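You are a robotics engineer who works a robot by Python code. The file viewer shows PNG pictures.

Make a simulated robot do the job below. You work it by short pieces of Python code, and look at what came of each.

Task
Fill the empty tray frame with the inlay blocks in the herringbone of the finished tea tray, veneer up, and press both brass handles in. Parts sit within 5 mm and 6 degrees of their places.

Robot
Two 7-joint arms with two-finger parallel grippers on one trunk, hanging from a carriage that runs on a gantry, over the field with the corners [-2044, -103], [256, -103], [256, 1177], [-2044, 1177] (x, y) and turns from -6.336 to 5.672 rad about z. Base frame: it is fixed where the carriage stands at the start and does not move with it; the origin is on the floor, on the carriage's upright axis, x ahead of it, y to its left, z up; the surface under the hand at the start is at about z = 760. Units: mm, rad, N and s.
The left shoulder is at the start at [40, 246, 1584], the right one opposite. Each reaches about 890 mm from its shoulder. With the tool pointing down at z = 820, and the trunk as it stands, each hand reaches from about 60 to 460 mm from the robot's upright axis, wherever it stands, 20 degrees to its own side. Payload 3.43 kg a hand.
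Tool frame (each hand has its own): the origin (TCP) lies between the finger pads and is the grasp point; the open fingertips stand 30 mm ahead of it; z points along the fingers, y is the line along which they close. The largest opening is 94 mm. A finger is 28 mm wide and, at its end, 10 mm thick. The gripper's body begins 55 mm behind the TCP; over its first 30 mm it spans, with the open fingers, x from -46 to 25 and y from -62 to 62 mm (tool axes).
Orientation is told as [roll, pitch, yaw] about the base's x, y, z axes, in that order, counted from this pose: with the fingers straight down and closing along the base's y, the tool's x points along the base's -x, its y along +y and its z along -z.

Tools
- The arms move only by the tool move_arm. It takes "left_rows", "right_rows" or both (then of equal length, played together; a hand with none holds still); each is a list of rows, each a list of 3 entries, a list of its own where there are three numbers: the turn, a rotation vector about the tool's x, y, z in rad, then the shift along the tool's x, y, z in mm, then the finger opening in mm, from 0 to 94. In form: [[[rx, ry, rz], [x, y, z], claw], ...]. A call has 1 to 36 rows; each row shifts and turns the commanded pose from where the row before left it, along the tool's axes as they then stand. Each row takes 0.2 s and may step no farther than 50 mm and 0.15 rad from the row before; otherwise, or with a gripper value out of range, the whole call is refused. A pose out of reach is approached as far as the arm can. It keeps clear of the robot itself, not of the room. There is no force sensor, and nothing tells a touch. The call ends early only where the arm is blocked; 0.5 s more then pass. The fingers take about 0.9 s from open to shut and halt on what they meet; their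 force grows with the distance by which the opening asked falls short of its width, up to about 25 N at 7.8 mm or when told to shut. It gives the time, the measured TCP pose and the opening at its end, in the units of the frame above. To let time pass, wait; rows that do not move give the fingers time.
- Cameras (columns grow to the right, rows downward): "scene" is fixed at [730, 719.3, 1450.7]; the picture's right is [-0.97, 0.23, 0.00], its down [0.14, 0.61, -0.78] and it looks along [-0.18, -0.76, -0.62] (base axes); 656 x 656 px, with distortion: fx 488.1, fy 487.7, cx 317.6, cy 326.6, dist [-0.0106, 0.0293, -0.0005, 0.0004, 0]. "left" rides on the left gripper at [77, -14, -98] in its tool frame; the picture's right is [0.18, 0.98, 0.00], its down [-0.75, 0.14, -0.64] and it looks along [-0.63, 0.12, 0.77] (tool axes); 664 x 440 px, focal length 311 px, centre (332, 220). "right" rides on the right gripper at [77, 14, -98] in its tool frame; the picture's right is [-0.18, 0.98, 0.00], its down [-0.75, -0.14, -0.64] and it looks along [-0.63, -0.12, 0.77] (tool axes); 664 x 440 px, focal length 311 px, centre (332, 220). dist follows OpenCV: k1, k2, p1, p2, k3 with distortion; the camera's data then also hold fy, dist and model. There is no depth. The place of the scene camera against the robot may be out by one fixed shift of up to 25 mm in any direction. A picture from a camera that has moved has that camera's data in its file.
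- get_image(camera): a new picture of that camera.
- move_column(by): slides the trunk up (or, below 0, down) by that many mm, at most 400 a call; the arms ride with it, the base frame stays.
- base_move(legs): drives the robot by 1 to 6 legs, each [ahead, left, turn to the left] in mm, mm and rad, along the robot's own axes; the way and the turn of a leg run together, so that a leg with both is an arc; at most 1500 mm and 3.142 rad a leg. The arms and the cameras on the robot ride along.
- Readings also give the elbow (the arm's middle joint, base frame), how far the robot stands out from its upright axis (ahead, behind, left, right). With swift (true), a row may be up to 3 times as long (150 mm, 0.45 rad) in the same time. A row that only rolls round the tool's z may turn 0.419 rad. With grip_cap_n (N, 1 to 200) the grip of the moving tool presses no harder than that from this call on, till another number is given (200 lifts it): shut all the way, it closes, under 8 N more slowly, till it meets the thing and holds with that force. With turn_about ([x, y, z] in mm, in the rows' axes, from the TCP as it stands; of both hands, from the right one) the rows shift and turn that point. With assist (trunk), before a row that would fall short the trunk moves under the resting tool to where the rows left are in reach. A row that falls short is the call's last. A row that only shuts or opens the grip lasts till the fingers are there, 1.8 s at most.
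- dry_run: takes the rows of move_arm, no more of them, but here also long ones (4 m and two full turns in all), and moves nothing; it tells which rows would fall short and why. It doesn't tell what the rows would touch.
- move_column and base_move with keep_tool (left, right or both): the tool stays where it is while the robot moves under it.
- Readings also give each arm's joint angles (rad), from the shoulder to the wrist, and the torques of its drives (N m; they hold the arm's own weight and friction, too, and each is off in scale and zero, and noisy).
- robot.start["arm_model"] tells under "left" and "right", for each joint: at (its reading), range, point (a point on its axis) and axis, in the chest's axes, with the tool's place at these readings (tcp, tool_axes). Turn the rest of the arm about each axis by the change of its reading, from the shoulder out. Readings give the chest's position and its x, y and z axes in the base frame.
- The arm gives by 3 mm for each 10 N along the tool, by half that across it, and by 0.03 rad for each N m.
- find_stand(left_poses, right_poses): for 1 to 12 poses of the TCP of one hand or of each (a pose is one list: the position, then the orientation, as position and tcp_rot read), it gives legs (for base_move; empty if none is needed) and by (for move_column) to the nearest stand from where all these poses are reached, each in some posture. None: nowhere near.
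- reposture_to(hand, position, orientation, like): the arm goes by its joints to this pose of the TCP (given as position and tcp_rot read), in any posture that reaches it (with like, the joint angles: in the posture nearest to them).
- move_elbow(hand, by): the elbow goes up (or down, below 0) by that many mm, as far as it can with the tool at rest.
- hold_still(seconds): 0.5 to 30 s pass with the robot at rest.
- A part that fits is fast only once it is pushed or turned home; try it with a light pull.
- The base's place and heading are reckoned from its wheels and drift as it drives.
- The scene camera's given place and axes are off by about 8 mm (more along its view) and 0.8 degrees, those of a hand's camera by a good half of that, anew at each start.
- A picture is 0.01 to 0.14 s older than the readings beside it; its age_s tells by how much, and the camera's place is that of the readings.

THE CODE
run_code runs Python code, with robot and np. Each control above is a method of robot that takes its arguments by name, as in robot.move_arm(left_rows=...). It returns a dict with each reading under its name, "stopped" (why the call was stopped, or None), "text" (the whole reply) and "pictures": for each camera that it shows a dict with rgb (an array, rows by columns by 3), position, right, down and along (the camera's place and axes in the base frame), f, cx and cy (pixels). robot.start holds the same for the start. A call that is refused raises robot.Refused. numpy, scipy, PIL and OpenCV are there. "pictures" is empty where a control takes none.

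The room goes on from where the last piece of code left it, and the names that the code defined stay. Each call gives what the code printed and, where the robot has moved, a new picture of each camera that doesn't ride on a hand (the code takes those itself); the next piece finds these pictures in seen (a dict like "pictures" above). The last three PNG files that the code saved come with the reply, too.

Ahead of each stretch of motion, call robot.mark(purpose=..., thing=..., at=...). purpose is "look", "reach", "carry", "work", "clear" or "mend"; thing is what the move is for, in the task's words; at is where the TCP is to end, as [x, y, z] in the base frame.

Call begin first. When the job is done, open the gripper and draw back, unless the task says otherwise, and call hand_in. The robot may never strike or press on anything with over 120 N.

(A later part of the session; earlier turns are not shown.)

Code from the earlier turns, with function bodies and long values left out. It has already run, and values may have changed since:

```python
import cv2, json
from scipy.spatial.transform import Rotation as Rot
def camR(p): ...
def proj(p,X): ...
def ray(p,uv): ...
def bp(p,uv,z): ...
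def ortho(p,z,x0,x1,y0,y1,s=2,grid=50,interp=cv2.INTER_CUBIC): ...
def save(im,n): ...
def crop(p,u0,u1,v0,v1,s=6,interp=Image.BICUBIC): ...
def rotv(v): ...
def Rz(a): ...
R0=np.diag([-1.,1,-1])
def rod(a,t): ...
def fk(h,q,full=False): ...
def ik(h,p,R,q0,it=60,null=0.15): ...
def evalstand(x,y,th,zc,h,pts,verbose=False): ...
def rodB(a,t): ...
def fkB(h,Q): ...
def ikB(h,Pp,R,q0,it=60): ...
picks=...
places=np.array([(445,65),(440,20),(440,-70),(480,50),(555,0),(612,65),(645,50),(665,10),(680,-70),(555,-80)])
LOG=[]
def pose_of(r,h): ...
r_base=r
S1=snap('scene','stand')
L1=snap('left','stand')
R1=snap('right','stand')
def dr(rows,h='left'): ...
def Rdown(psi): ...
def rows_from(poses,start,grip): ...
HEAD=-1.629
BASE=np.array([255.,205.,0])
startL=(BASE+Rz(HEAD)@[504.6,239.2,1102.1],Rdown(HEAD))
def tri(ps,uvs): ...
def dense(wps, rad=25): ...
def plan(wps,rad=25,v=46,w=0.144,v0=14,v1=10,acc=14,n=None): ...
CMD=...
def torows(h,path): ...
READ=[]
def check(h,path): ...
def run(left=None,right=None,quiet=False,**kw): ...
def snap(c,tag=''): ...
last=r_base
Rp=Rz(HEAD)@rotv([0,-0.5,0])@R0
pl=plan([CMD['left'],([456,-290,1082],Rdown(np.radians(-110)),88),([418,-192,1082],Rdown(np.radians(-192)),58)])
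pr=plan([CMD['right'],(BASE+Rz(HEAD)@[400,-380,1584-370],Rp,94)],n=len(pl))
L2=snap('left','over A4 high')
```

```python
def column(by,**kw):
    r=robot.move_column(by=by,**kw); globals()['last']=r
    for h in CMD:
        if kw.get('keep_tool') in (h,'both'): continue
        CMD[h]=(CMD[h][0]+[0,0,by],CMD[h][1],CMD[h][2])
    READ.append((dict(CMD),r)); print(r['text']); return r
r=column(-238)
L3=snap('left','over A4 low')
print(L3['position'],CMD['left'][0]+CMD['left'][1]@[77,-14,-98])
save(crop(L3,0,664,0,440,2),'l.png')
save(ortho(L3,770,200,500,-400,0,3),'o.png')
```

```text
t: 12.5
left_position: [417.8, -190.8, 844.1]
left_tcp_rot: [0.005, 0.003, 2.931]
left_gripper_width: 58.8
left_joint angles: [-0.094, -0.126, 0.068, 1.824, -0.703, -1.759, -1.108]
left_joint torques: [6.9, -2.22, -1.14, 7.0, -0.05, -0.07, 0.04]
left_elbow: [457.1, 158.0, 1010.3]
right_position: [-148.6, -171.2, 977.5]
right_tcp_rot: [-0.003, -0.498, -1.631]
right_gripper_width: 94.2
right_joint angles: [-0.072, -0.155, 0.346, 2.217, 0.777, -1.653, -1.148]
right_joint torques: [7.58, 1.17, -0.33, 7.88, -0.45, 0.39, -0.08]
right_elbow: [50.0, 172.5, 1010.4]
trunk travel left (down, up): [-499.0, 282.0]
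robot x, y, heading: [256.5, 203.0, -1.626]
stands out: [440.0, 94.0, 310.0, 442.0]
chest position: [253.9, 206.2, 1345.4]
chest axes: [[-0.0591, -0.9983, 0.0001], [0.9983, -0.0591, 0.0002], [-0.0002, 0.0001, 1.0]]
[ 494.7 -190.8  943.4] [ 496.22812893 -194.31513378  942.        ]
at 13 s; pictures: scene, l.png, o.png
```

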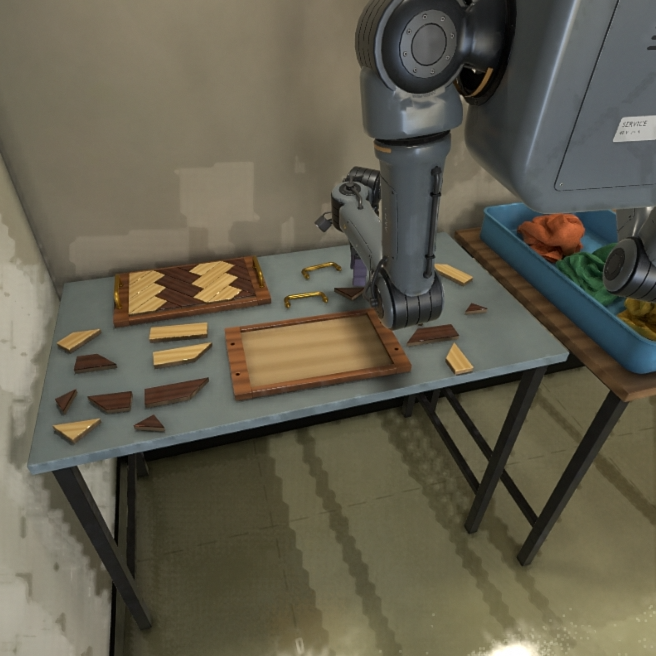

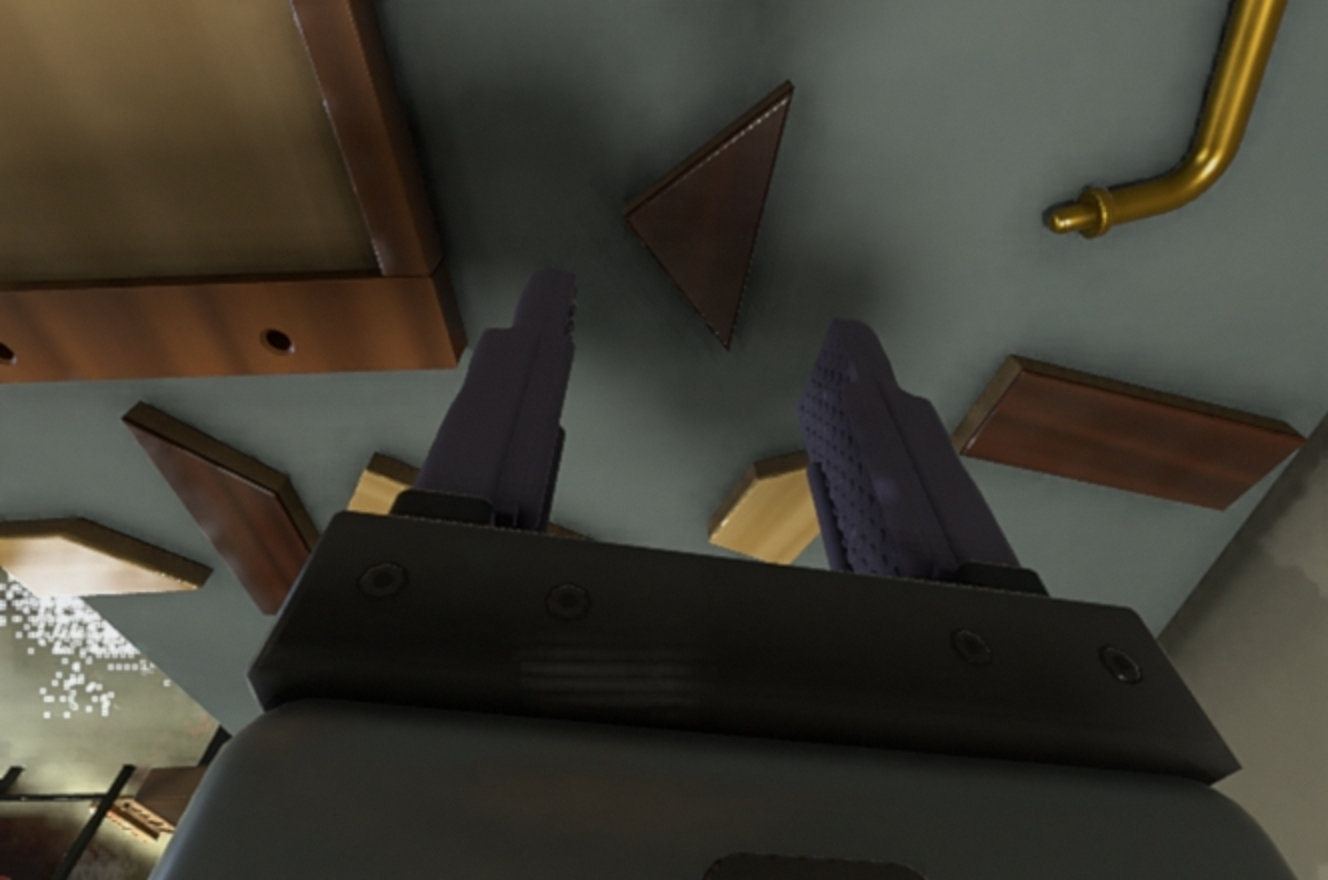

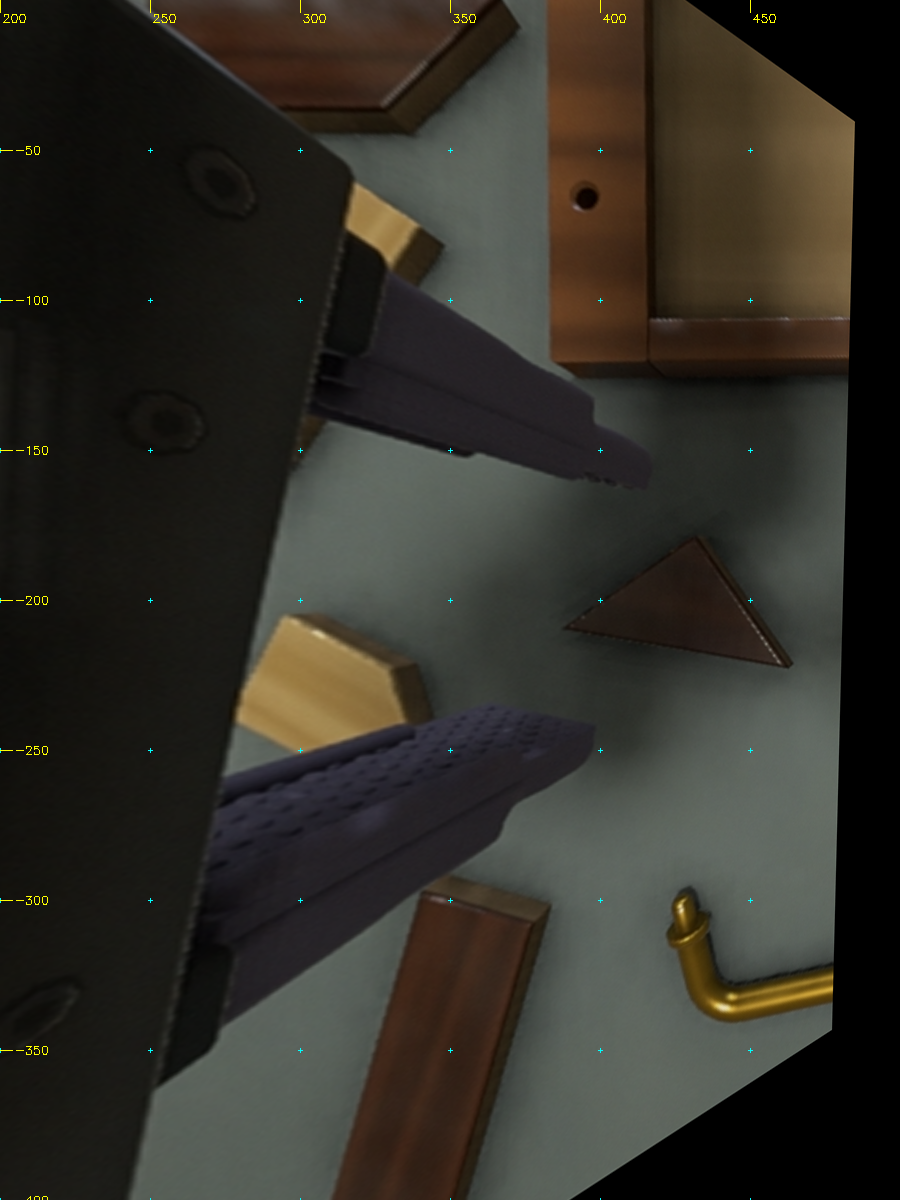

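```python
def gam(im,g=0.6): return (255*(im/255.)**g).astype(np.uint8)
def cropg(p,u0,u1,v0,v1,s=8,g=0.6,step=10):
    im=gam(crop(p,u0,u1,v0,v1,s),g).copy()
    for u in range((u0//step+1)*step,u1,step):
        x=int((u-u0+.5)*s); cv2.line(im,(x,0),(x,8),(255,255,0),1); cv2.putText(im,str(u),(x-10,20),0,0.35,(255,255,0),1)
    for v in range((v0//step+1)*step,v1,step):
        y=int((v-v0+.5)*s); cv2.line(im,(0,y),(8,y),(255,255,0),1); cv2.putText(im,str(v),(10,y+4),0,0.35,(255,255,0),1)
    return im
save(cropg(L3,230,480,30,300,6),'a.png')
save(cropg(L1,90,560,110,310,4),'b.png')
save(cropg(L3,0,250,80,320,6),'c.png')
```

```text
at 13 s; pictures: a.png, b.png, c.png
```

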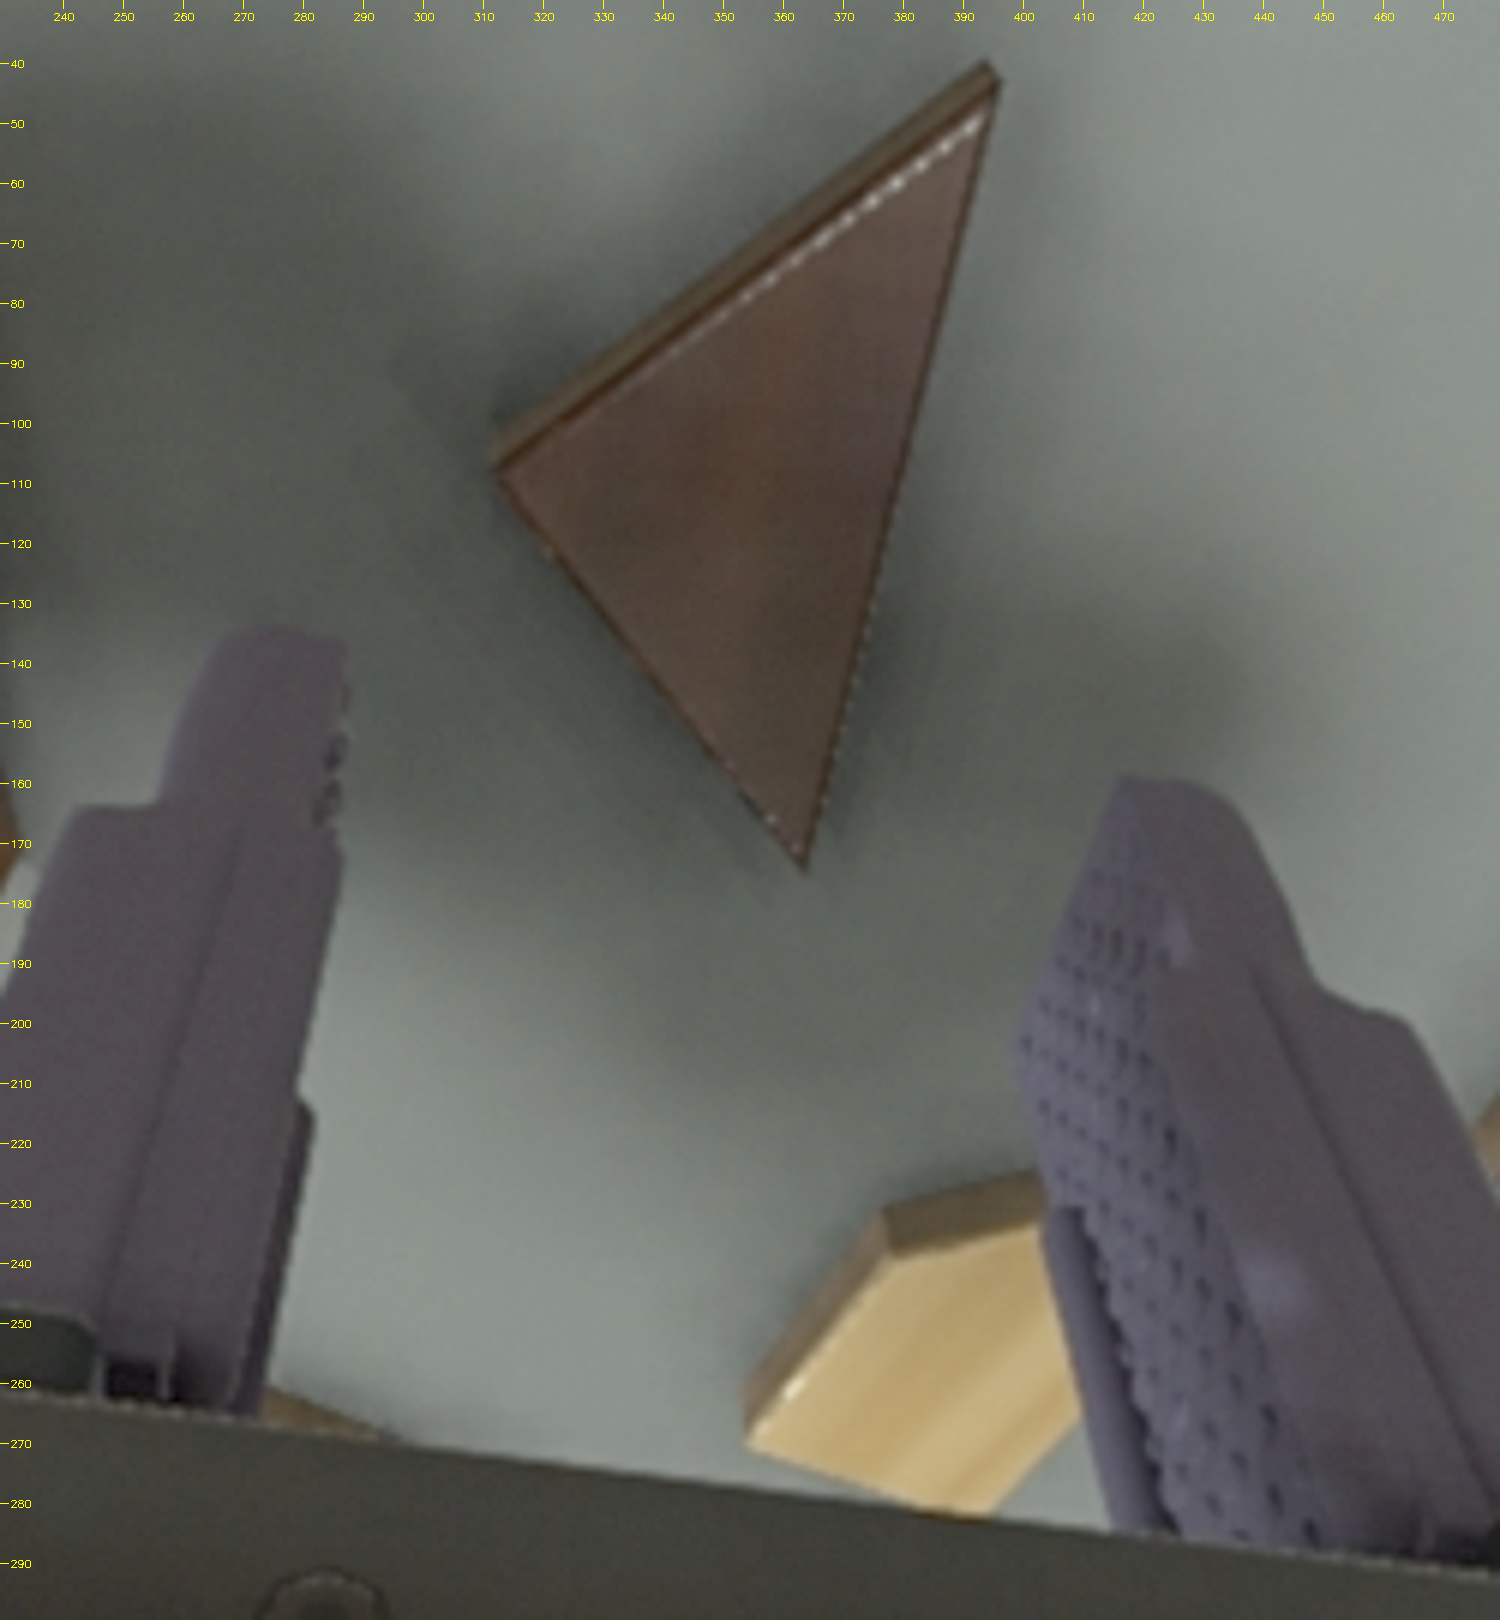

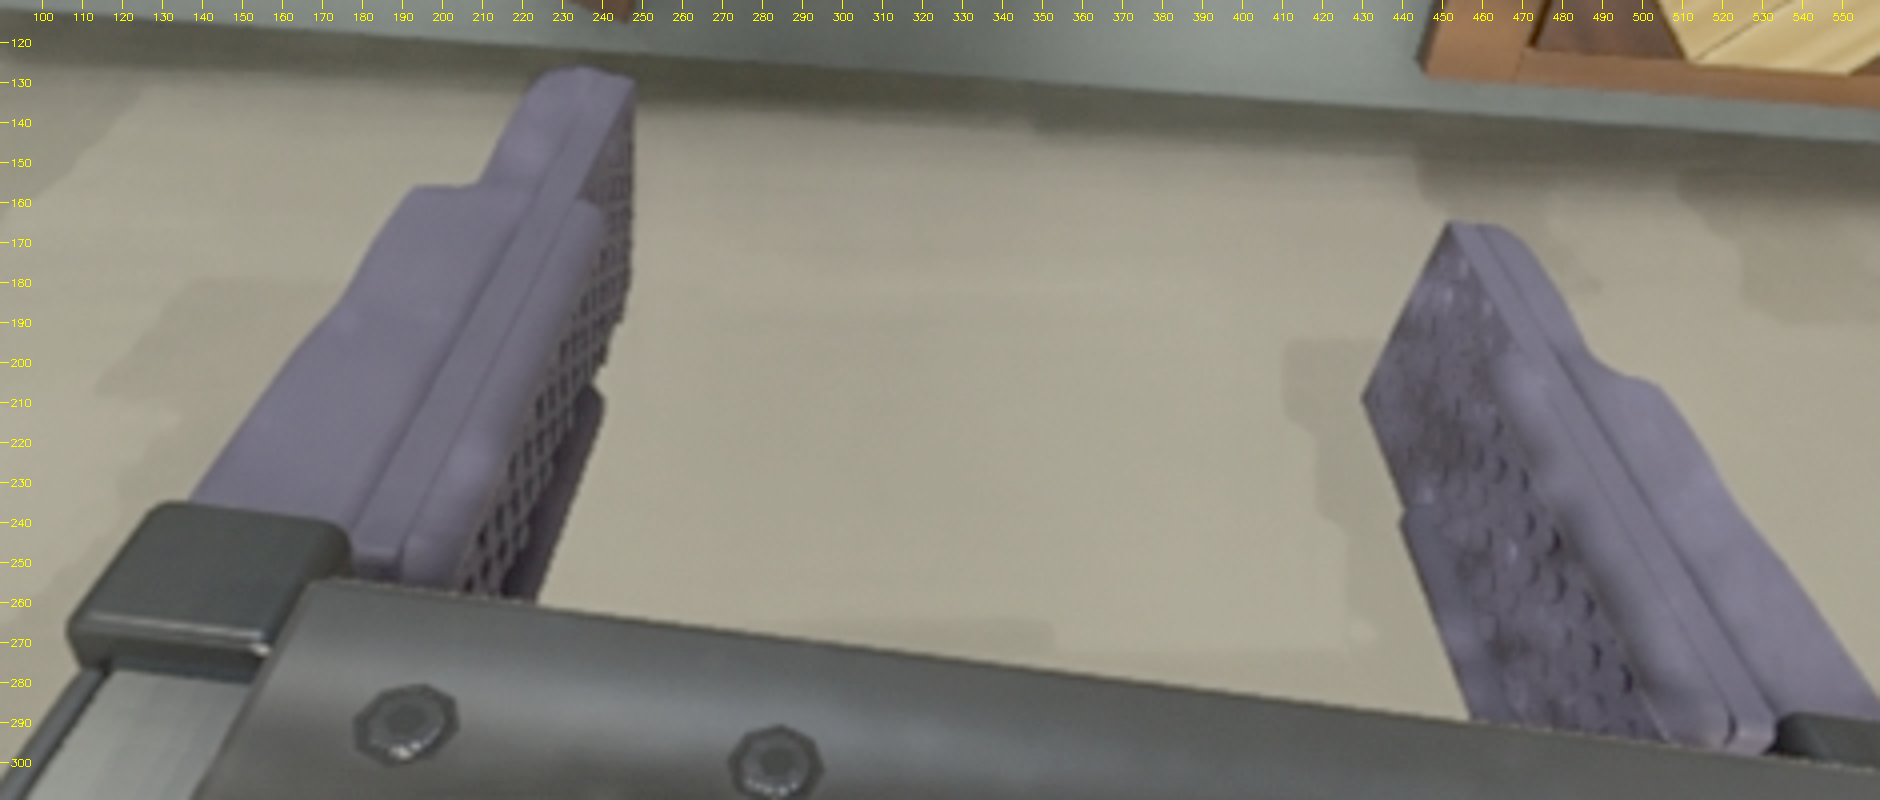

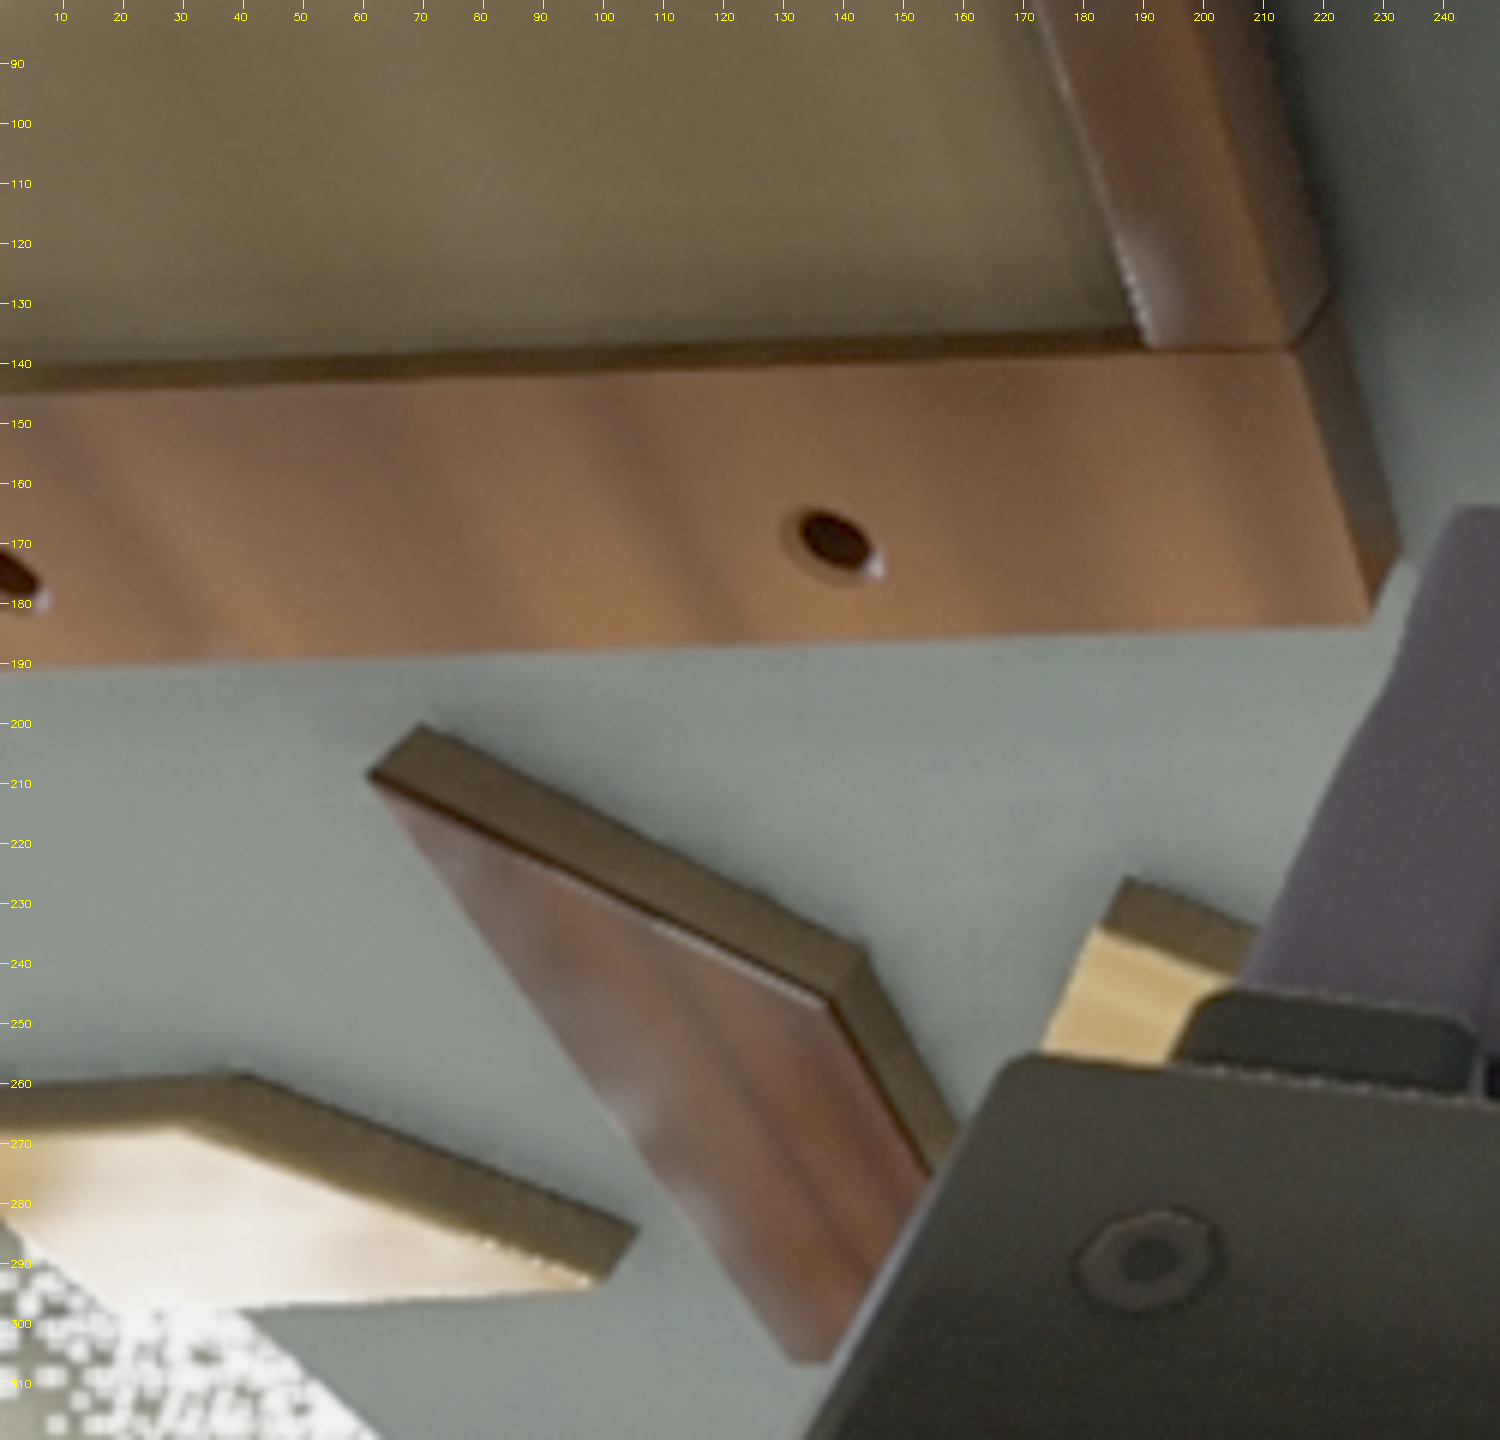

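```python
src=r'''
import numpy as np, cv2
from scipy.spatial.transform import Rotation as Rot
SH={'full':np.array([(-1.5,-.5),(1.5,-.5),(1.5,.5),(-1.5,.5)]),
    't120':np.array([(-1.75,-.5),(1.25,-.5),(1.25,.5),(-.75,.5)]),
    't80':np.array([(-.6,-.5),(1.4,-.5),(.4,.5),(-.6,.5)]),
    'big':np.array([(-1,-.5),(1,-.5),(0,.5)]),
    'small':np.array([(-1,-.5),(1,-.5),(0,.5)])*np.sqrt(.5)}
def _ins(Pl):
    e=np.roll(Pl,-1,0)-Pl; e=e/np.linalg.norm(e,axis=1,keepdims=True); n=np.c_[e[:,1],-e[:,0]]; m=np.roll(n,1,0)
    return (n+m)/(1+(n*m).sum(1,keepdims=True)),n
INS={k:_ins(v) for k,v in SH.items()}
def poly(X,shape,extra=0): return SH[shape]*X['w'][0]-INS[shape][0]*(X['s'][0]+extra)
def rv(v):
    t=np.sqrt(v@v)
    return np.eye(3) if t<1e-12 else rod(v/t,t)
HE0={}
for h,sg in (('left',1),('right',-1)):
    r_=np.array([0.1825*sg,0.9832,0]); r_/=np.linalg.norm(r_); a_=np.array([-0.6314,0.1175*sg,0.7665]); a_-=r_*(a_@r_); a_/=np.linalg.norm(a_)
    HE0[h]=(np.array([77,-14.*sg,-98]),np.array([r_,np.cross(a_,r_),a_]).T)
def he(X,h):
    d=X['he_'+h]; return HE0[h][0]+d[:3], rv(d[3:])@HE0[h][1]
def tool_prior(p):
    if 'tp' not in p:
        h=p['cam']; pr,Rr=pose_of(p['read'],h)
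        Rc=Rot.from_matrix(camR(p).T).as_matrix()@HE0[h][1].T
        Rm=Rot.from_matrix([Rr,Rc]).mean().as_matrix(); pc=p['position']-Rm@HE0[h][0]
        p['tp']=((pr+pc)/2,Rm)
    return p['tp']
def tool(X,p):
    t,R=tool_prior(p); d=X.get('pic%d'%p['idx'],np.zeros(6)); t=t+d[:3]; R=rv(d[3:])@R
    if 'base' in p:
        b=X[p['base']]; B=Rz(b[2]); t=B@t+[b[0],b[1],0]; R=B@R
    return t,R
def cam(X,p):
    q={k:p[k] for k in ('f','cx','cy','fy','dist','rgb') if k in p}
    if p['cam']=='scene':
        d=X['scene']; t=p['position']+d[:3]; R=rv(d[3:])@Rot.from_matrix(camR(p).T).as_matrix() if 'Rn' not in p else rv(d[3:])@p['Rn']
        if 'Rn' not in p: p['Rn']=Rot.from_matrix(camR(p).T).as_matrix()
    else:
        tt,Rt=tool(X,p); ct,cR=he(X,p['cam']); t=tt+Rt@ct; R=Rt@cR
    q['position']=t; q['right'],q['down'],q['along']=R.T
    return q
def toolcam(X,h):
    ct,cR=he(X,h); return dict(position=ct,right=cR[:,0],down=cR[:,1],along=cR[:,2],f=311.1,cx=332.,cy=220.)
def pj(q,Xw):
    return proj(q,Xw)+PIXOFF
PIXOFF=-0.5
def solve(X,PR,free,terms,iters=8,verbose=False):
    # terms: list of (deps,fn,sigma); robust Gauss-Newton
    X={k:np.array(v,float) for k,v in X.items()}; idx={}; n=0
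    for k in free: idx[k]=n; n+=len(X[k])
    for it in range(iters):
        Hm=np.zeros((n,n)); g=np.zeros(n); allr=[]
        for deps,fn,sg in terms:
            r0=fn(X)/sg; allr.append(r0*sg); wt=1/(1+(r0/1.5)**2) if it>0 else 1/np.sqrt(1+(r0/3)**2)
            cols=[];Js=[]
            for k in deps:
                if k not in idx: continue
                for j in range(len(X[k])):
                    old=X[k][j]; X[k][j]=old+1e-5; Js.append((fn(X)/sg-r0)/1e-5); X[k][j]=old; cols.append(idx[k]+j)
            if not cols: continue
            J=np.array(Js).T; Hm[np.ix_(cols,cols)]+=J.T@(J*wt[:,None]); g[cols]+=J.T@(wt*r0)
        for k in free:
            m,s=PR[k] if k in PR else (X[k],np.full(len(X[k]),1e3))
            i=np.arange(idx[k],idx[k]+len(X[k])); s=np.asarray(s,float)*np.ones(len(i)); Hm[i,i]+=1/s**2; g[i]+=(X[k]-m)/s**2
        d=-np.linalg.solve(Hm,g)
        for k in free: X[k]=X[k]+d[idx[k]:idx[k]+len(X[k])]
    C=np.sqrt(np.diag(np.linalg.inv(Hm))); sd={k:C[idx[k]:idx[k]+len(X[k])] for k in free}
    return X,sd,allr
def camdeps(p): return ['scene'] if p['cam']=='scene' else ['he_'+p['cam'],'pic%d'%p['idx']]+([p['base']] if 'base' in p else [])
def place2(b,pts,z):
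    c,s=np.cos(b[2]),np.sin(b[2]); pts=np.asarray(pts,float)
    return np.c_[b[0]+c*pts[:,0]-s*pts[:,1],b[1]+s*pts[:,0]+c*pts[:,1],z*np.ones(len(pts))]
'''
exec(src)
for p in (LOG[1],LOG[2],L1,R1,L2,L3):
    h=p['cam']; pr,Rr=pose_of(p['read'],h); q=p['read'][h+'_joint angles']; pf,Rf=fk(h,q); Rc=np.array(p['read']['chest axes']).T
    print(h,(Rc@pf+p['read']['chest position']-tool_prior(p)[0]).round(1),Rot.from_matrix(Rc@Rf@Rr.T).as_rotvec().round(4),Rot.from_matrix(Rr.T@camR(p).T@HE0[h][1].T).as_rotvec().round(4))
SHAPE=dict(lt80a='t80',dt120a='t120',dsa='small',lfa='full',lt120a='t120',lt80b='t80',df='full',db='big',dsb='small',lb='big',dt120b='t120',dt80a='t80',dsc='small',lt120b='t120',dt80b='t80',lfb='full',lt80c='t80')
obsS=dict(lt80a={0:(259,90),1:(262,8)},dt120a={1:(241,-10),0:(363,-11)},dsa={1:(133,-87),0:(188,-87),2:(158,-117)},lfa={2:(301,-73),1:(334,-94),0:(263,-198),3:(233,-177)},
 lt120a={1:(137,-198),0:(192,-309)},lt80b={0:(268,-268),1:(338,-306)},df={2:(335,-332),1:(372,-335),0:(337,-460),3:(299,-448)},db={0:(382,-237),1:(461,-252),2:(429,-205)},
 dsb={1:(867,106),0:(918,88),2:(886,71)},lb={0:(980,58),1:(1060,55),2:(1019,97)},dt120b={0:(783,-4),1:(904,0)},dt80a={0:(928,0),1:(1009,-5)},dsc={0:(1047,25),1:(1035,-30),2:(1068,-11)},
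 lt120b={0:(772,-113),1:(892,-107)},dt80b={1:(963,-85),0:(1046,-87)},lfb={3:(778,-143),2:(901,-153),1:(899,-195),0:(775,-185)},lt80c={1:(1010,-216),0:(1065,-155)})
obsL2=dict(lt80a={0:(263.5,100),1:(267.5,19)},dt120a={1:(246.5,2),0:(363,1.5)},lfa={2:(304.5,-54),1:(337,-76),0:(271,-173.5),3:(239,-151.5)},lt120a={1:(144,-179),0:(201,-280)},lt80b={0:(275,-240),1:(342,-275)},df={2:(339,-301),1:(375,-311),0:(342,-422),3:(306,-412)},db={0:(387,-210.5),1:(459,-223),2:(430,-180)})
obsR0=dict(lt120b={0:(756,-79),1:(877,-73)},lfb={3:(767,-108),2:(885,-116),1:(883,-157),0:(765,-148)},db={1:(455,-217)})
obsL0=dict(lt120b={0:(762,-66)},lfb={3:(768,-95),2:(888,-102),1:(886,-143),0:(767,-134)})
obsL3=dict(db={0:(387.5,-209),1:(462.5,-222),2:(431.5,-179)},df={2:(341,-298),1:(378,-309)},dt120a={3:(328,-36)},lt80b={3:(294,-206),2:(330,-225)})
L0,Rr0=LOG[1],LOG[2]; L0['base']='base0'; Rr0['base']='base0'
X=dict(w=[39.],s=[0.4],zt=[760.],H=[10.],scene=np.zeros(6),he_left=np.zeros(6),he_right=np.zeros(6),base0=np.zeros(3),
       frame=[558,-20,0.],hole=[165.,45.],fz=[16.,8.],tip=[11.,-11.])
PR=dict(w=([39.],[3]),s=([.5],[.5]),zt=([760.],[15]),H=([10.],[1]),scene=(np.zeros(6),[20,20,20,.015,.015,.015]),he_left=(np.zeros(6),[4,4,4,.007,.007,.007]),he_right=(np.zeros(6),[4,4,4,.007,.007,.007]),base0=(np.zeros(3),[10,10,.02]),fz=([16.,8.],[2,2]))
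for k,o in obsS.items():
    a=np.array([SH[SHAPE[k]][i]*40 for i in o]); b=np.array(list(o.values()),float)
    da=a-a.mean(0); db_=b-b.mean(0); t=np.arctan2((da[:,0]*db_[:,1]-da[:,1]*db_[:,0]).sum(),(da*db_).sum())
    X[k]=[*(b.mean(0)-Rz(t)[:2,:2]@a.mean(0)+[0,25]),t]
def addpic(p,sig=(0.55,0.55,0.55,.0008,.0008,.0008)):
    if p['cam']!='scene': k='pic%d'%p['idx']; X.setdefault(k,np.zeros(6)); PR[k]=(np.zeros(6),np.array(sig))
terms=[]
def holes(X,name='frame'):
    hx,hy=X['hole']; return place2(X[name],[(-hx,hy),(-hx,-hy),(hx,hy),(hx,-hy)],X['zt'][0]+X['fz'][0])
for p,obs in ((S1,obsS),(L2,obsL2),(Rr0,obsR0),(L0,obsL0),(L3,obsL3)):
    addpic(p)
    for k,o in obs.items():
        uv=proj(p,np.c_[np.array(list(o.values()),float),np.full(len(o),770.)]); ii=list(o)
        terms.append((camdeps(p)+[k,'w','s','zt','H'],lambda X,p=p,k=k,uv=uv,ii=ii:(pj(cam(X,p),place2(X[k],poly(X,SHAPE[k],.2)[ii],X['zt'][0]+X['H'][0]))-uv).ravel(),0.8))
for p,o in ((S1,{0:(390.5,0),1:(391,-94.5),2:(725.5,0),3:(726.3,-95.5)}),(L2,{0:(393.3,22.3),1:(394.3,-68.3)}),(Rr0,{3:(721,-56.5)}),(L0,{3:(723,-49.5)}),(L3,{1:(394.5,-65)})):
    uv=proj(p,np.c_[np.array(list(o.values()),float),np.full(len(o),770.)]); ii=list(o)
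    terms.append((camdeps(p)+['frame','hole','zt','fz'],lambda X,p=p,uv=uv,ii=ii:(pj(cam(X,p),holes(X)[ii])-uv).ravel(),0.5))
def tipterm(h,obs,key='tip'):
    # obs: (opening, side, near?, u, v)
    o=np.array(obs,float)
    return (['he_'+h,key],lambda X:(pj(toolcam(X,h),np.c_[np.where(o[:,2]>0,X[key][0],-X[key][0]),o[:,1]*o[:,0]/2,np.full(len(o),30.)])-o[:,3:]).ravel(),0.4)
tipL=tipterm('left',[(94,-1,1,248.2,128.8),(94,1,1,451.7,164.5),(94,1,0,429.8,209.2),(58.8,-1,1,287.3,136.2),(58.8,1,1,415.8,158.2),(58.8,1,0,397.8,203.5)])
X={k:np.array(v,float) for k,v in X.items()}
print('nominal tip resid',tipL[1](X).round(1))
X1,sd,res=solve(X,PR,list(X),terms+[tipL],iters=8)
np.set_printoptions(suppress=True,linewidth=200)
for k in X1:
    if k not in SHAPE: print(k,X1[k].round(4),sd[k].round(4))
print(np.concatenate(res).std(),res[-1].round(2))
```

```text
left [ 0.9  0.4 -0.1] [ 0.0009 -0.0021  0.0014] [-0.0001  0.0007 -0.0007]
right [ 0.8  0.5 -1.2] [0.0007 0.     0.0011] [ 0.0004 -0.0018  0.0018]
left [ 1.2 -0.7 -0.4] [-0.     -0.0007  0.0006] [-0.0016 -0.0009 -0.0004]
right [ 1.6  0.5 -1.7] [0.0001 0.0003 0.0023] [0.0021 0.0005 0.0013]
left [ 0.8 -0.6 -0.6] [ 0.0019 -0.0008  0.0009] [ 0.0004 -0.0002 -0.002 ]
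left [-0.3 -1.1 -0.8] [-0.0004 -0.0009  0.0007] [ 0.0002  0.0011 -0.0022]
nominal tip resid [-18.5   5.8 -18.7   4.3 -13.4  -3.9 -17.1   5.2 -18.5   4.6 -14.2  -3.2]
w [40.0034] [0.2964]
s [0.5943] [0.1639]
zt [758.2391] [1.6398]
H [10.0792] [0.9029]
scene [  5.4666  -4.5849 -10.7049   0.0148   0.0121  -0.0012] [4.9619 4.9303 5.3652 0.0042 0.0033 0.0038]
he_left [-2.2435 -7.2309 -0.8447  0.004   0.0064 -0.0001] [0.4435 0.4656 0.3855 0.0026 0.0029 0.0024]
he_right [-5.9493  0.868   4.1555 -0.0002 -0.0005 -0.0015] [2.4931 2.8351 2.7716 0.0058 0.0047 0.005 ]
base0 [ 1.3719  0.7408 -0.0032] [2.6125 4.4346 0.0067]
frame [559.5985 -14.4483   0.0098] [1.0562 1.3016 0.0049]
hole [162.3794  45.0504] [1.0044 0.3696]
fz [15.652  8.   ] [1.0415 2.    ]
tip [ 13.3519 -11.    ] [   0.1261 1000.    ]
pic6 [-0.0267  0.1135  0.2457  0.      0.0001  0.0001] [0.5099 0.4888 0.5373 0.0008 0.0008 0.0008]
pic2 [ 0.1125  0.0163 -0.0786 -0.      0.      0.    ] [0.5468 0.5474 0.5473 0.0008 0.0008 0.0008]
pic1 [-0.1083 -0.014  -0.1092  0.0001  0.0002 -0.0001] [0.5464 0.5473 0.5449 0.0008 0.0008 0.0008]
pic8 [ 0.0184 -0.1123 -0.0475 -0.     -0.     -0.0001] [0.5084 0.4873 0.5389 0.0008 0.0008 0.0008]
0.4593659865793755 [-0.18  0.28 -0.06 -0.12  0.11 -0.36  1.28 -0.09  0.03 -0.03 -0.23  0.34]
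at 13 s; pictures: none, as the robot has not moved
```

```python
src2=r'''
from scipy.ndimage import map_coordinates, gaussian_filter1d
RB=0.6; RF=0.9
RECT=np.array([(-1,-1),(1,-1),(1,1),(-1,1.)]); RN=np.array([(0,-1),(1,0),(0,1),(-1,0.)])
ZB={}   # block -> 'table' or 'floor'
def zbase(X,k): return X['zt'][0]+(X['fz'][1] if ZB.get(k)=='floor' else 0)
def blockT(X,k,p=None):
    # pose of the block's bottom centre in the world
    if k.startswith('held:'):
        t,R=tool(X,p); b=X[k]
        return t+R@np.array([b[0],b[1],b[3]+X['H'][0]]), R@rv(np.array([b[4],b[5],0]))@Rz(b[2])@np.diag([1.,-1,-1])
    b=X[k]; return np.array([b[0],b[1],zbase(X,k)]),Rz(b[2])
def shp(k): return SHAPE[k.split(':')[1] if ':' in k else k]
def outline(X,k,part):
    if k in ('frame','model'):
        if part=='in': return RECT*X['fin'],-RN,X['fz'][1],X['fz'][0],RF
        return RECT*X['fout'],RN,0,X['fz'][0],RF
    return poly(X,shp(k)),INS[shp(k)][1],0,X['H'][0],RB
def objT(X,k,p):
    if k in ('frame','model'): b=X[k]; return np.array([b[0],b[1],X['zt'][0]]),Rz(b[2])
    return blockT(X,k,p)
def edgepts(X,k,part,p,q,ei,tt,kind):
    # kind 0 bottom, 1 top silhouette, 2 top crease
    Pl,N,z0,z1,r=outline(X,k,part); t,R=objT(X,k,p); c=R.T@(q['position']-t)
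    A=Pl[ei]; B=Pl[(ei+1)%len(Pl)]; xy=A+(B-A)*tt[:,None]; n=N[ei]
    a=((c[:2]-xy)*n).sum(1); b=c[2]-z1; L=np.hypot(a,b)
    mn=np.where(kind==1,b/L,0.8); mz=np.where(kind==1,-a/L,0.6)
    top=kind>0
    pts=np.c_[xy+n*(np.where(top,r*(mn-1),0))[:,None],np.where(top,z1+r*(mz-1),z0)]
    return pts@R.T+t
def gripmask(X,p):
    h=p['cam']; m=np.zeros(p['rgb'].shape[:2],np.uint8)
    if h=='scene': return m
    q=toolcam(X,h); wd=p['read'][h+'_gripper_width']/2
    for sg in(-1,1):
        for (x,y0,y1,z0,z1) in ((14.5,-0.8,11,-45,30.6),(15.5,-2.5,18,-60,9)):
            b=np.array([(a,sg*(wd+y),z) for a in(-x,x) for y in(y0,y1) for z in(z0,z1)])
            cv2.fillConvexPoly(m,cv2.convexHull(pj(q,b).round().astype(np.int32)),1)
    body=np.array([(165,251),(570,300),(628,388),(664,440),(60,440),(120,335)]) if h=='left' else np.array([(85,312),(563,262),(640,370),(664,440),(0,440),(20,412)])
    cv2.fillPoly(m,[body.astype(np.int32)],1)
    for sg in(-1,1):
        b=np.array([(a,sg*(wd+y),z) for a in(-16,17) for y in(2,24) for z in(-70,-42)])
        cv2.fillConvexPoly(m,cv2.convexHull(pj(q,b).round().astype(np.int32)),1)
    return cv2.dilate(m,np.ones((5,5),np.uint8))
def prisms(X,p,objs):
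    out=[]
    for k in objs:
        t,R=objT(X,k,p)
        if k in('frame','model'):
            (ix,iy),(ox,oy)=X['fin'],X['fout']
            for c,hs in (((0,(iy+oy)/2),(ox,(oy-iy)/2)),((0,-(iy+oy)/2),(ox,(oy-iy)/2)),(((ix+ox)/2,0),((ox-ix)/2,oy)),((-(ix+ox)/2,0),((ox-ix)/2,oy))):
                out.append((k,t,R,RECT*hs+c,RN,X['fz'][0]))
        else: out.append((k,t,R,poly(X,shp(k)),INS[shp(k)][1],X['H'][0]))
    return out
def hidden(pts,c,prs,skip,grow=0.8):
    hid=np.zeros(len(pts),bool)
    for k,t,R,Pl,N,h in prs:
        g=-1.0 if k==skip else grow
        a=(pts-t)@R; d=(c-pts)@R
        Ns=np.vstack([np.c_[N,np.zeros(len(N))],[0,0,1],[0,0,-1]]); off=np.r_[(Pl*N).sum(1)+g,h+min(g,-0.2 if k!=skip else g),0]
        num=off-a@Ns.T; den=d@Ns.T; den[np.abs(den)<1e-9]=1e-9; tt=num/den
        lo=np.where(den<0,tt,-9).max(1); hi=np.where(den>0,tt,9).min(1)
        hid|=(np.maximum(lo,0.003)<hi)
    return hid
def measure(X,p,k,objs,search=2.5,part='out',bg='table',step=7,crease=False,mask=None,only=None):
    q=cam(X,p); Pl,N,z0,z1,r=outline(X,k,part); t,R=objT(X,k,p); c=R.T@(q['position']-t)
    img=p['rgb'].astype(np.float32); Hh,Ww=img.shape[:2]
    if mask is None: mask=gripmask(X,p)
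    if 'mask' in p: mask=mask|p['mask']
    ei=[];tt=[];kd=[]
    for i in range(len(Pl)):
        if only is not None and i not in only: continue
        A,B=Pl[i],Pl[(i+1)%len(Pl)]; L=np.linalg.norm(B-A); vis=(c[:2]-A)@N[i]>0
        dist=np.linalg.norm(c-np.r_[(A+B)/2,z1]); n=int(np.clip(L*q['f']/dist/step,2,60)); mg=min(0.2,max(4,4*dist/q['f'])/L)
        ts=mg+(1-2*mg)*(np.arange(n)+.5)/n
        for kind in (([0,2] if crease is True else [2] if crease=='only' else [0]) if vis else [1]):
            ei+=[i]*n; tt+=list(ts); kd+=[kind]*n
    ei=np.array(ei);tt=np.array(tt);kd=np.array(kd)
    if not len(ei): return None
    P3=edgepts(X,k,part,p,q,ei,tt,kd); uv=pj(q,P3); uv2=pj(q,edgepts(X,k,part,p,q,ei,tt+1e-3,kd))
    tg=uv2-uv; tg/=np.linalg.norm(tg,axis=1,keepdims=True)+1e-12; nr=np.c_[-tg[:,1],tg[:,0]]
    o3=pj(q,P3+np.c_[N[ei],np.zeros(len(ei))]@R.T)-uv; nr*=np.sign((o3*nr).sum(1))[:,None]
    ok=(uv[:,0]>5)&(uv[:,0]<Ww-6)&(uv[:,1]>5)&(uv[:,1]<Hh-6)
    ok&=~hidden(P3,q['position'],prisms(X,p,objs),k,grow=0.8 if bg=='table' else 0.0)
    if crease is True:
        other=pj(q,edgepts(X,k,part,p,q,ei,tt,2-kd)); ok&=(kd==1)|(np.abs(((other-uv)*nr).sum(1))>2.8)|((kd==0)&(bg=='table'))
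    ss=np.arange(-search-2,search+2.01,0.25); al=np.linspace(-step/2,step/2,7)
    G=uv[:,None,None]+nr[:,None,None]*ss[None,:,None,None]+tg[:,None,None]*al[None,None,:,None]
    Gi=np.clip(G.round().astype(int),0,[Ww-1,Hh-1]); core=np.abs(ss)<=search+0.5
    ok&=~mask[Gi[...,1],Gi[...,0]][:,core].any((1,2))
    if ok.sum()==0: return None
    ei,tt,kd,uv,nr,G=ei[ok],tt[ok],kd[ok],uv[ok],nr[ok],G[ok]
    pr=np.stack([map_coordinates(img[...,ch],[G[...,1],G[...,0]],order=1,mode='nearest').mean(2) for ch in range(3)],-1)
    gr=gaussian_filter1d(pr,2.2,axis=1,order=1,mode='nearest')*4
    lum=gr.mean(-1); chrom=2*gr[...,0]-gr[...,1]-gr[...,2]
    mag=np.sqrt(lum**2+(0.6*chrom)**2+(0.5*(gr[...,1]-gr[...,2]))**2)
    sc=np.where(((kd!=2)&(bg=='table')&(part=='out'))[:,None],np.maximum(-chrom,0),mag)
    pk=np.zeros_like(sc,bool); pk[:,1:-1]=(sc[:,1:-1]>=sc[:,:-2])&(sc[:,1:-1]>sc[:,2:]); pk&=np.abs(ss)<=search
    j=(np.where(pk,sc,0)*np.exp(-0.5*(ss/(search*0.7))**2)).argmax(1); ii=np.arange(len(j)); j=np.clip(j,1,len(ss)-2)
    a,b,c_=sc[ii,j-1],sc[ii,j],sc[ii,j+1]; off=ss[j]+0.25*0.5*(a-c_)/np.minimum(a-2*b+c_,-1e-6)
    g=pk[ii,j]&(b>3.0)
    if g.sum()==0: return None
    return dict(p=p,k=k,part=part,ei=ei[g],tt=tt[g],kd=kd[g],uv=(uv+nr*off[:,None])[g],nr=nr[g],off=off[g],st=b[g])
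def eterm(m,sg=0.6):
    p,k=m['p'],m['k']
    deps=camdeps(p)+[k,'zt','fz']+(['fin','fout'] if k in('frame','model') else ['w','s','H'])
    def fn(X):
        q=cam(X,p); return ((pj(q,edgepts(X,k,m['part'],p,q,m['ei'],m['tt'],m['kd']))-m['uv'])*m['nr']).sum(1)
    return (deps,fn,sg)
def overlay(X,p,objs,ms=(),box=None,s=3,g=0.7,extra=()):
    u0,u1,v0,v1=box or (0,p['rgb'].shape[1],0,p['rgb'].shape[0]); im=gam(crop(p,u0,u1,v0,v1,s),g).copy(); q=cam(X,p)
    f=lambda uv:(((uv-[u0,v0]+.5)*s-.5)*16).round().clip(-1e6,1e6).astype(np.int32)
    for k in objs:
        for part in (('in','out') if k in('frame','model') else ('out',)):
            Pl,N,z0,z1,r=outline(X,k,part); t,R=objT(X,k,p)
            P3=np.c_[Pl,np.full(len(Pl),z1)]@R.T+t
            D=np.vstack([np.linspace(a,b,20) for a,b in zip(P3,np.roll(P3,-1,0))]); uv=pj(q,D)
            for a,b in zip(uv[:-1],uv[1:]):
                if a[0]>-5e3 and b[0]>-5e3: cv2.line(im,tuple(f(a)),tuple(f(b)),(0,255,255),1,cv2.LINE_AA,4)
    for P3 in extra: cv2.polylines(im,[f(pj(q,P3))],True,(255,0,255),1,cv2.LINE_AA,4)
    for m in ms:
        if m['p'] is p:
            for uv,kd in zip(m['uv'],m['kd']): cv2.circle(im,tuple(f(uv)),24,[(255,255,0),(255,0,0),(0,255,0)][kd],-1,cv2.LINE_AA,4)
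    return im
'''
exec(src2)
X=X1; X['fin']=np.array([143.5,87.]); X['fout']=np.array([175.5,101.]); X['model']=np.array([795,-300,0.05])
save(overlay(X,S1,list(SHAPE)+['frame','model'],box=(30,520,225,460),s=4),'a.png')
save(overlay(X,L3,list(SHAPE)+['frame'],box=(0,664,0,330),s=3),'b.png')
save(overlay(X,Rr0,list(SHAPE)+['frame','model'],box=(150,664,0,330),s=3),'c.png')
```

```text
at 13 s; pictures: a.png, b.png, c.png
```

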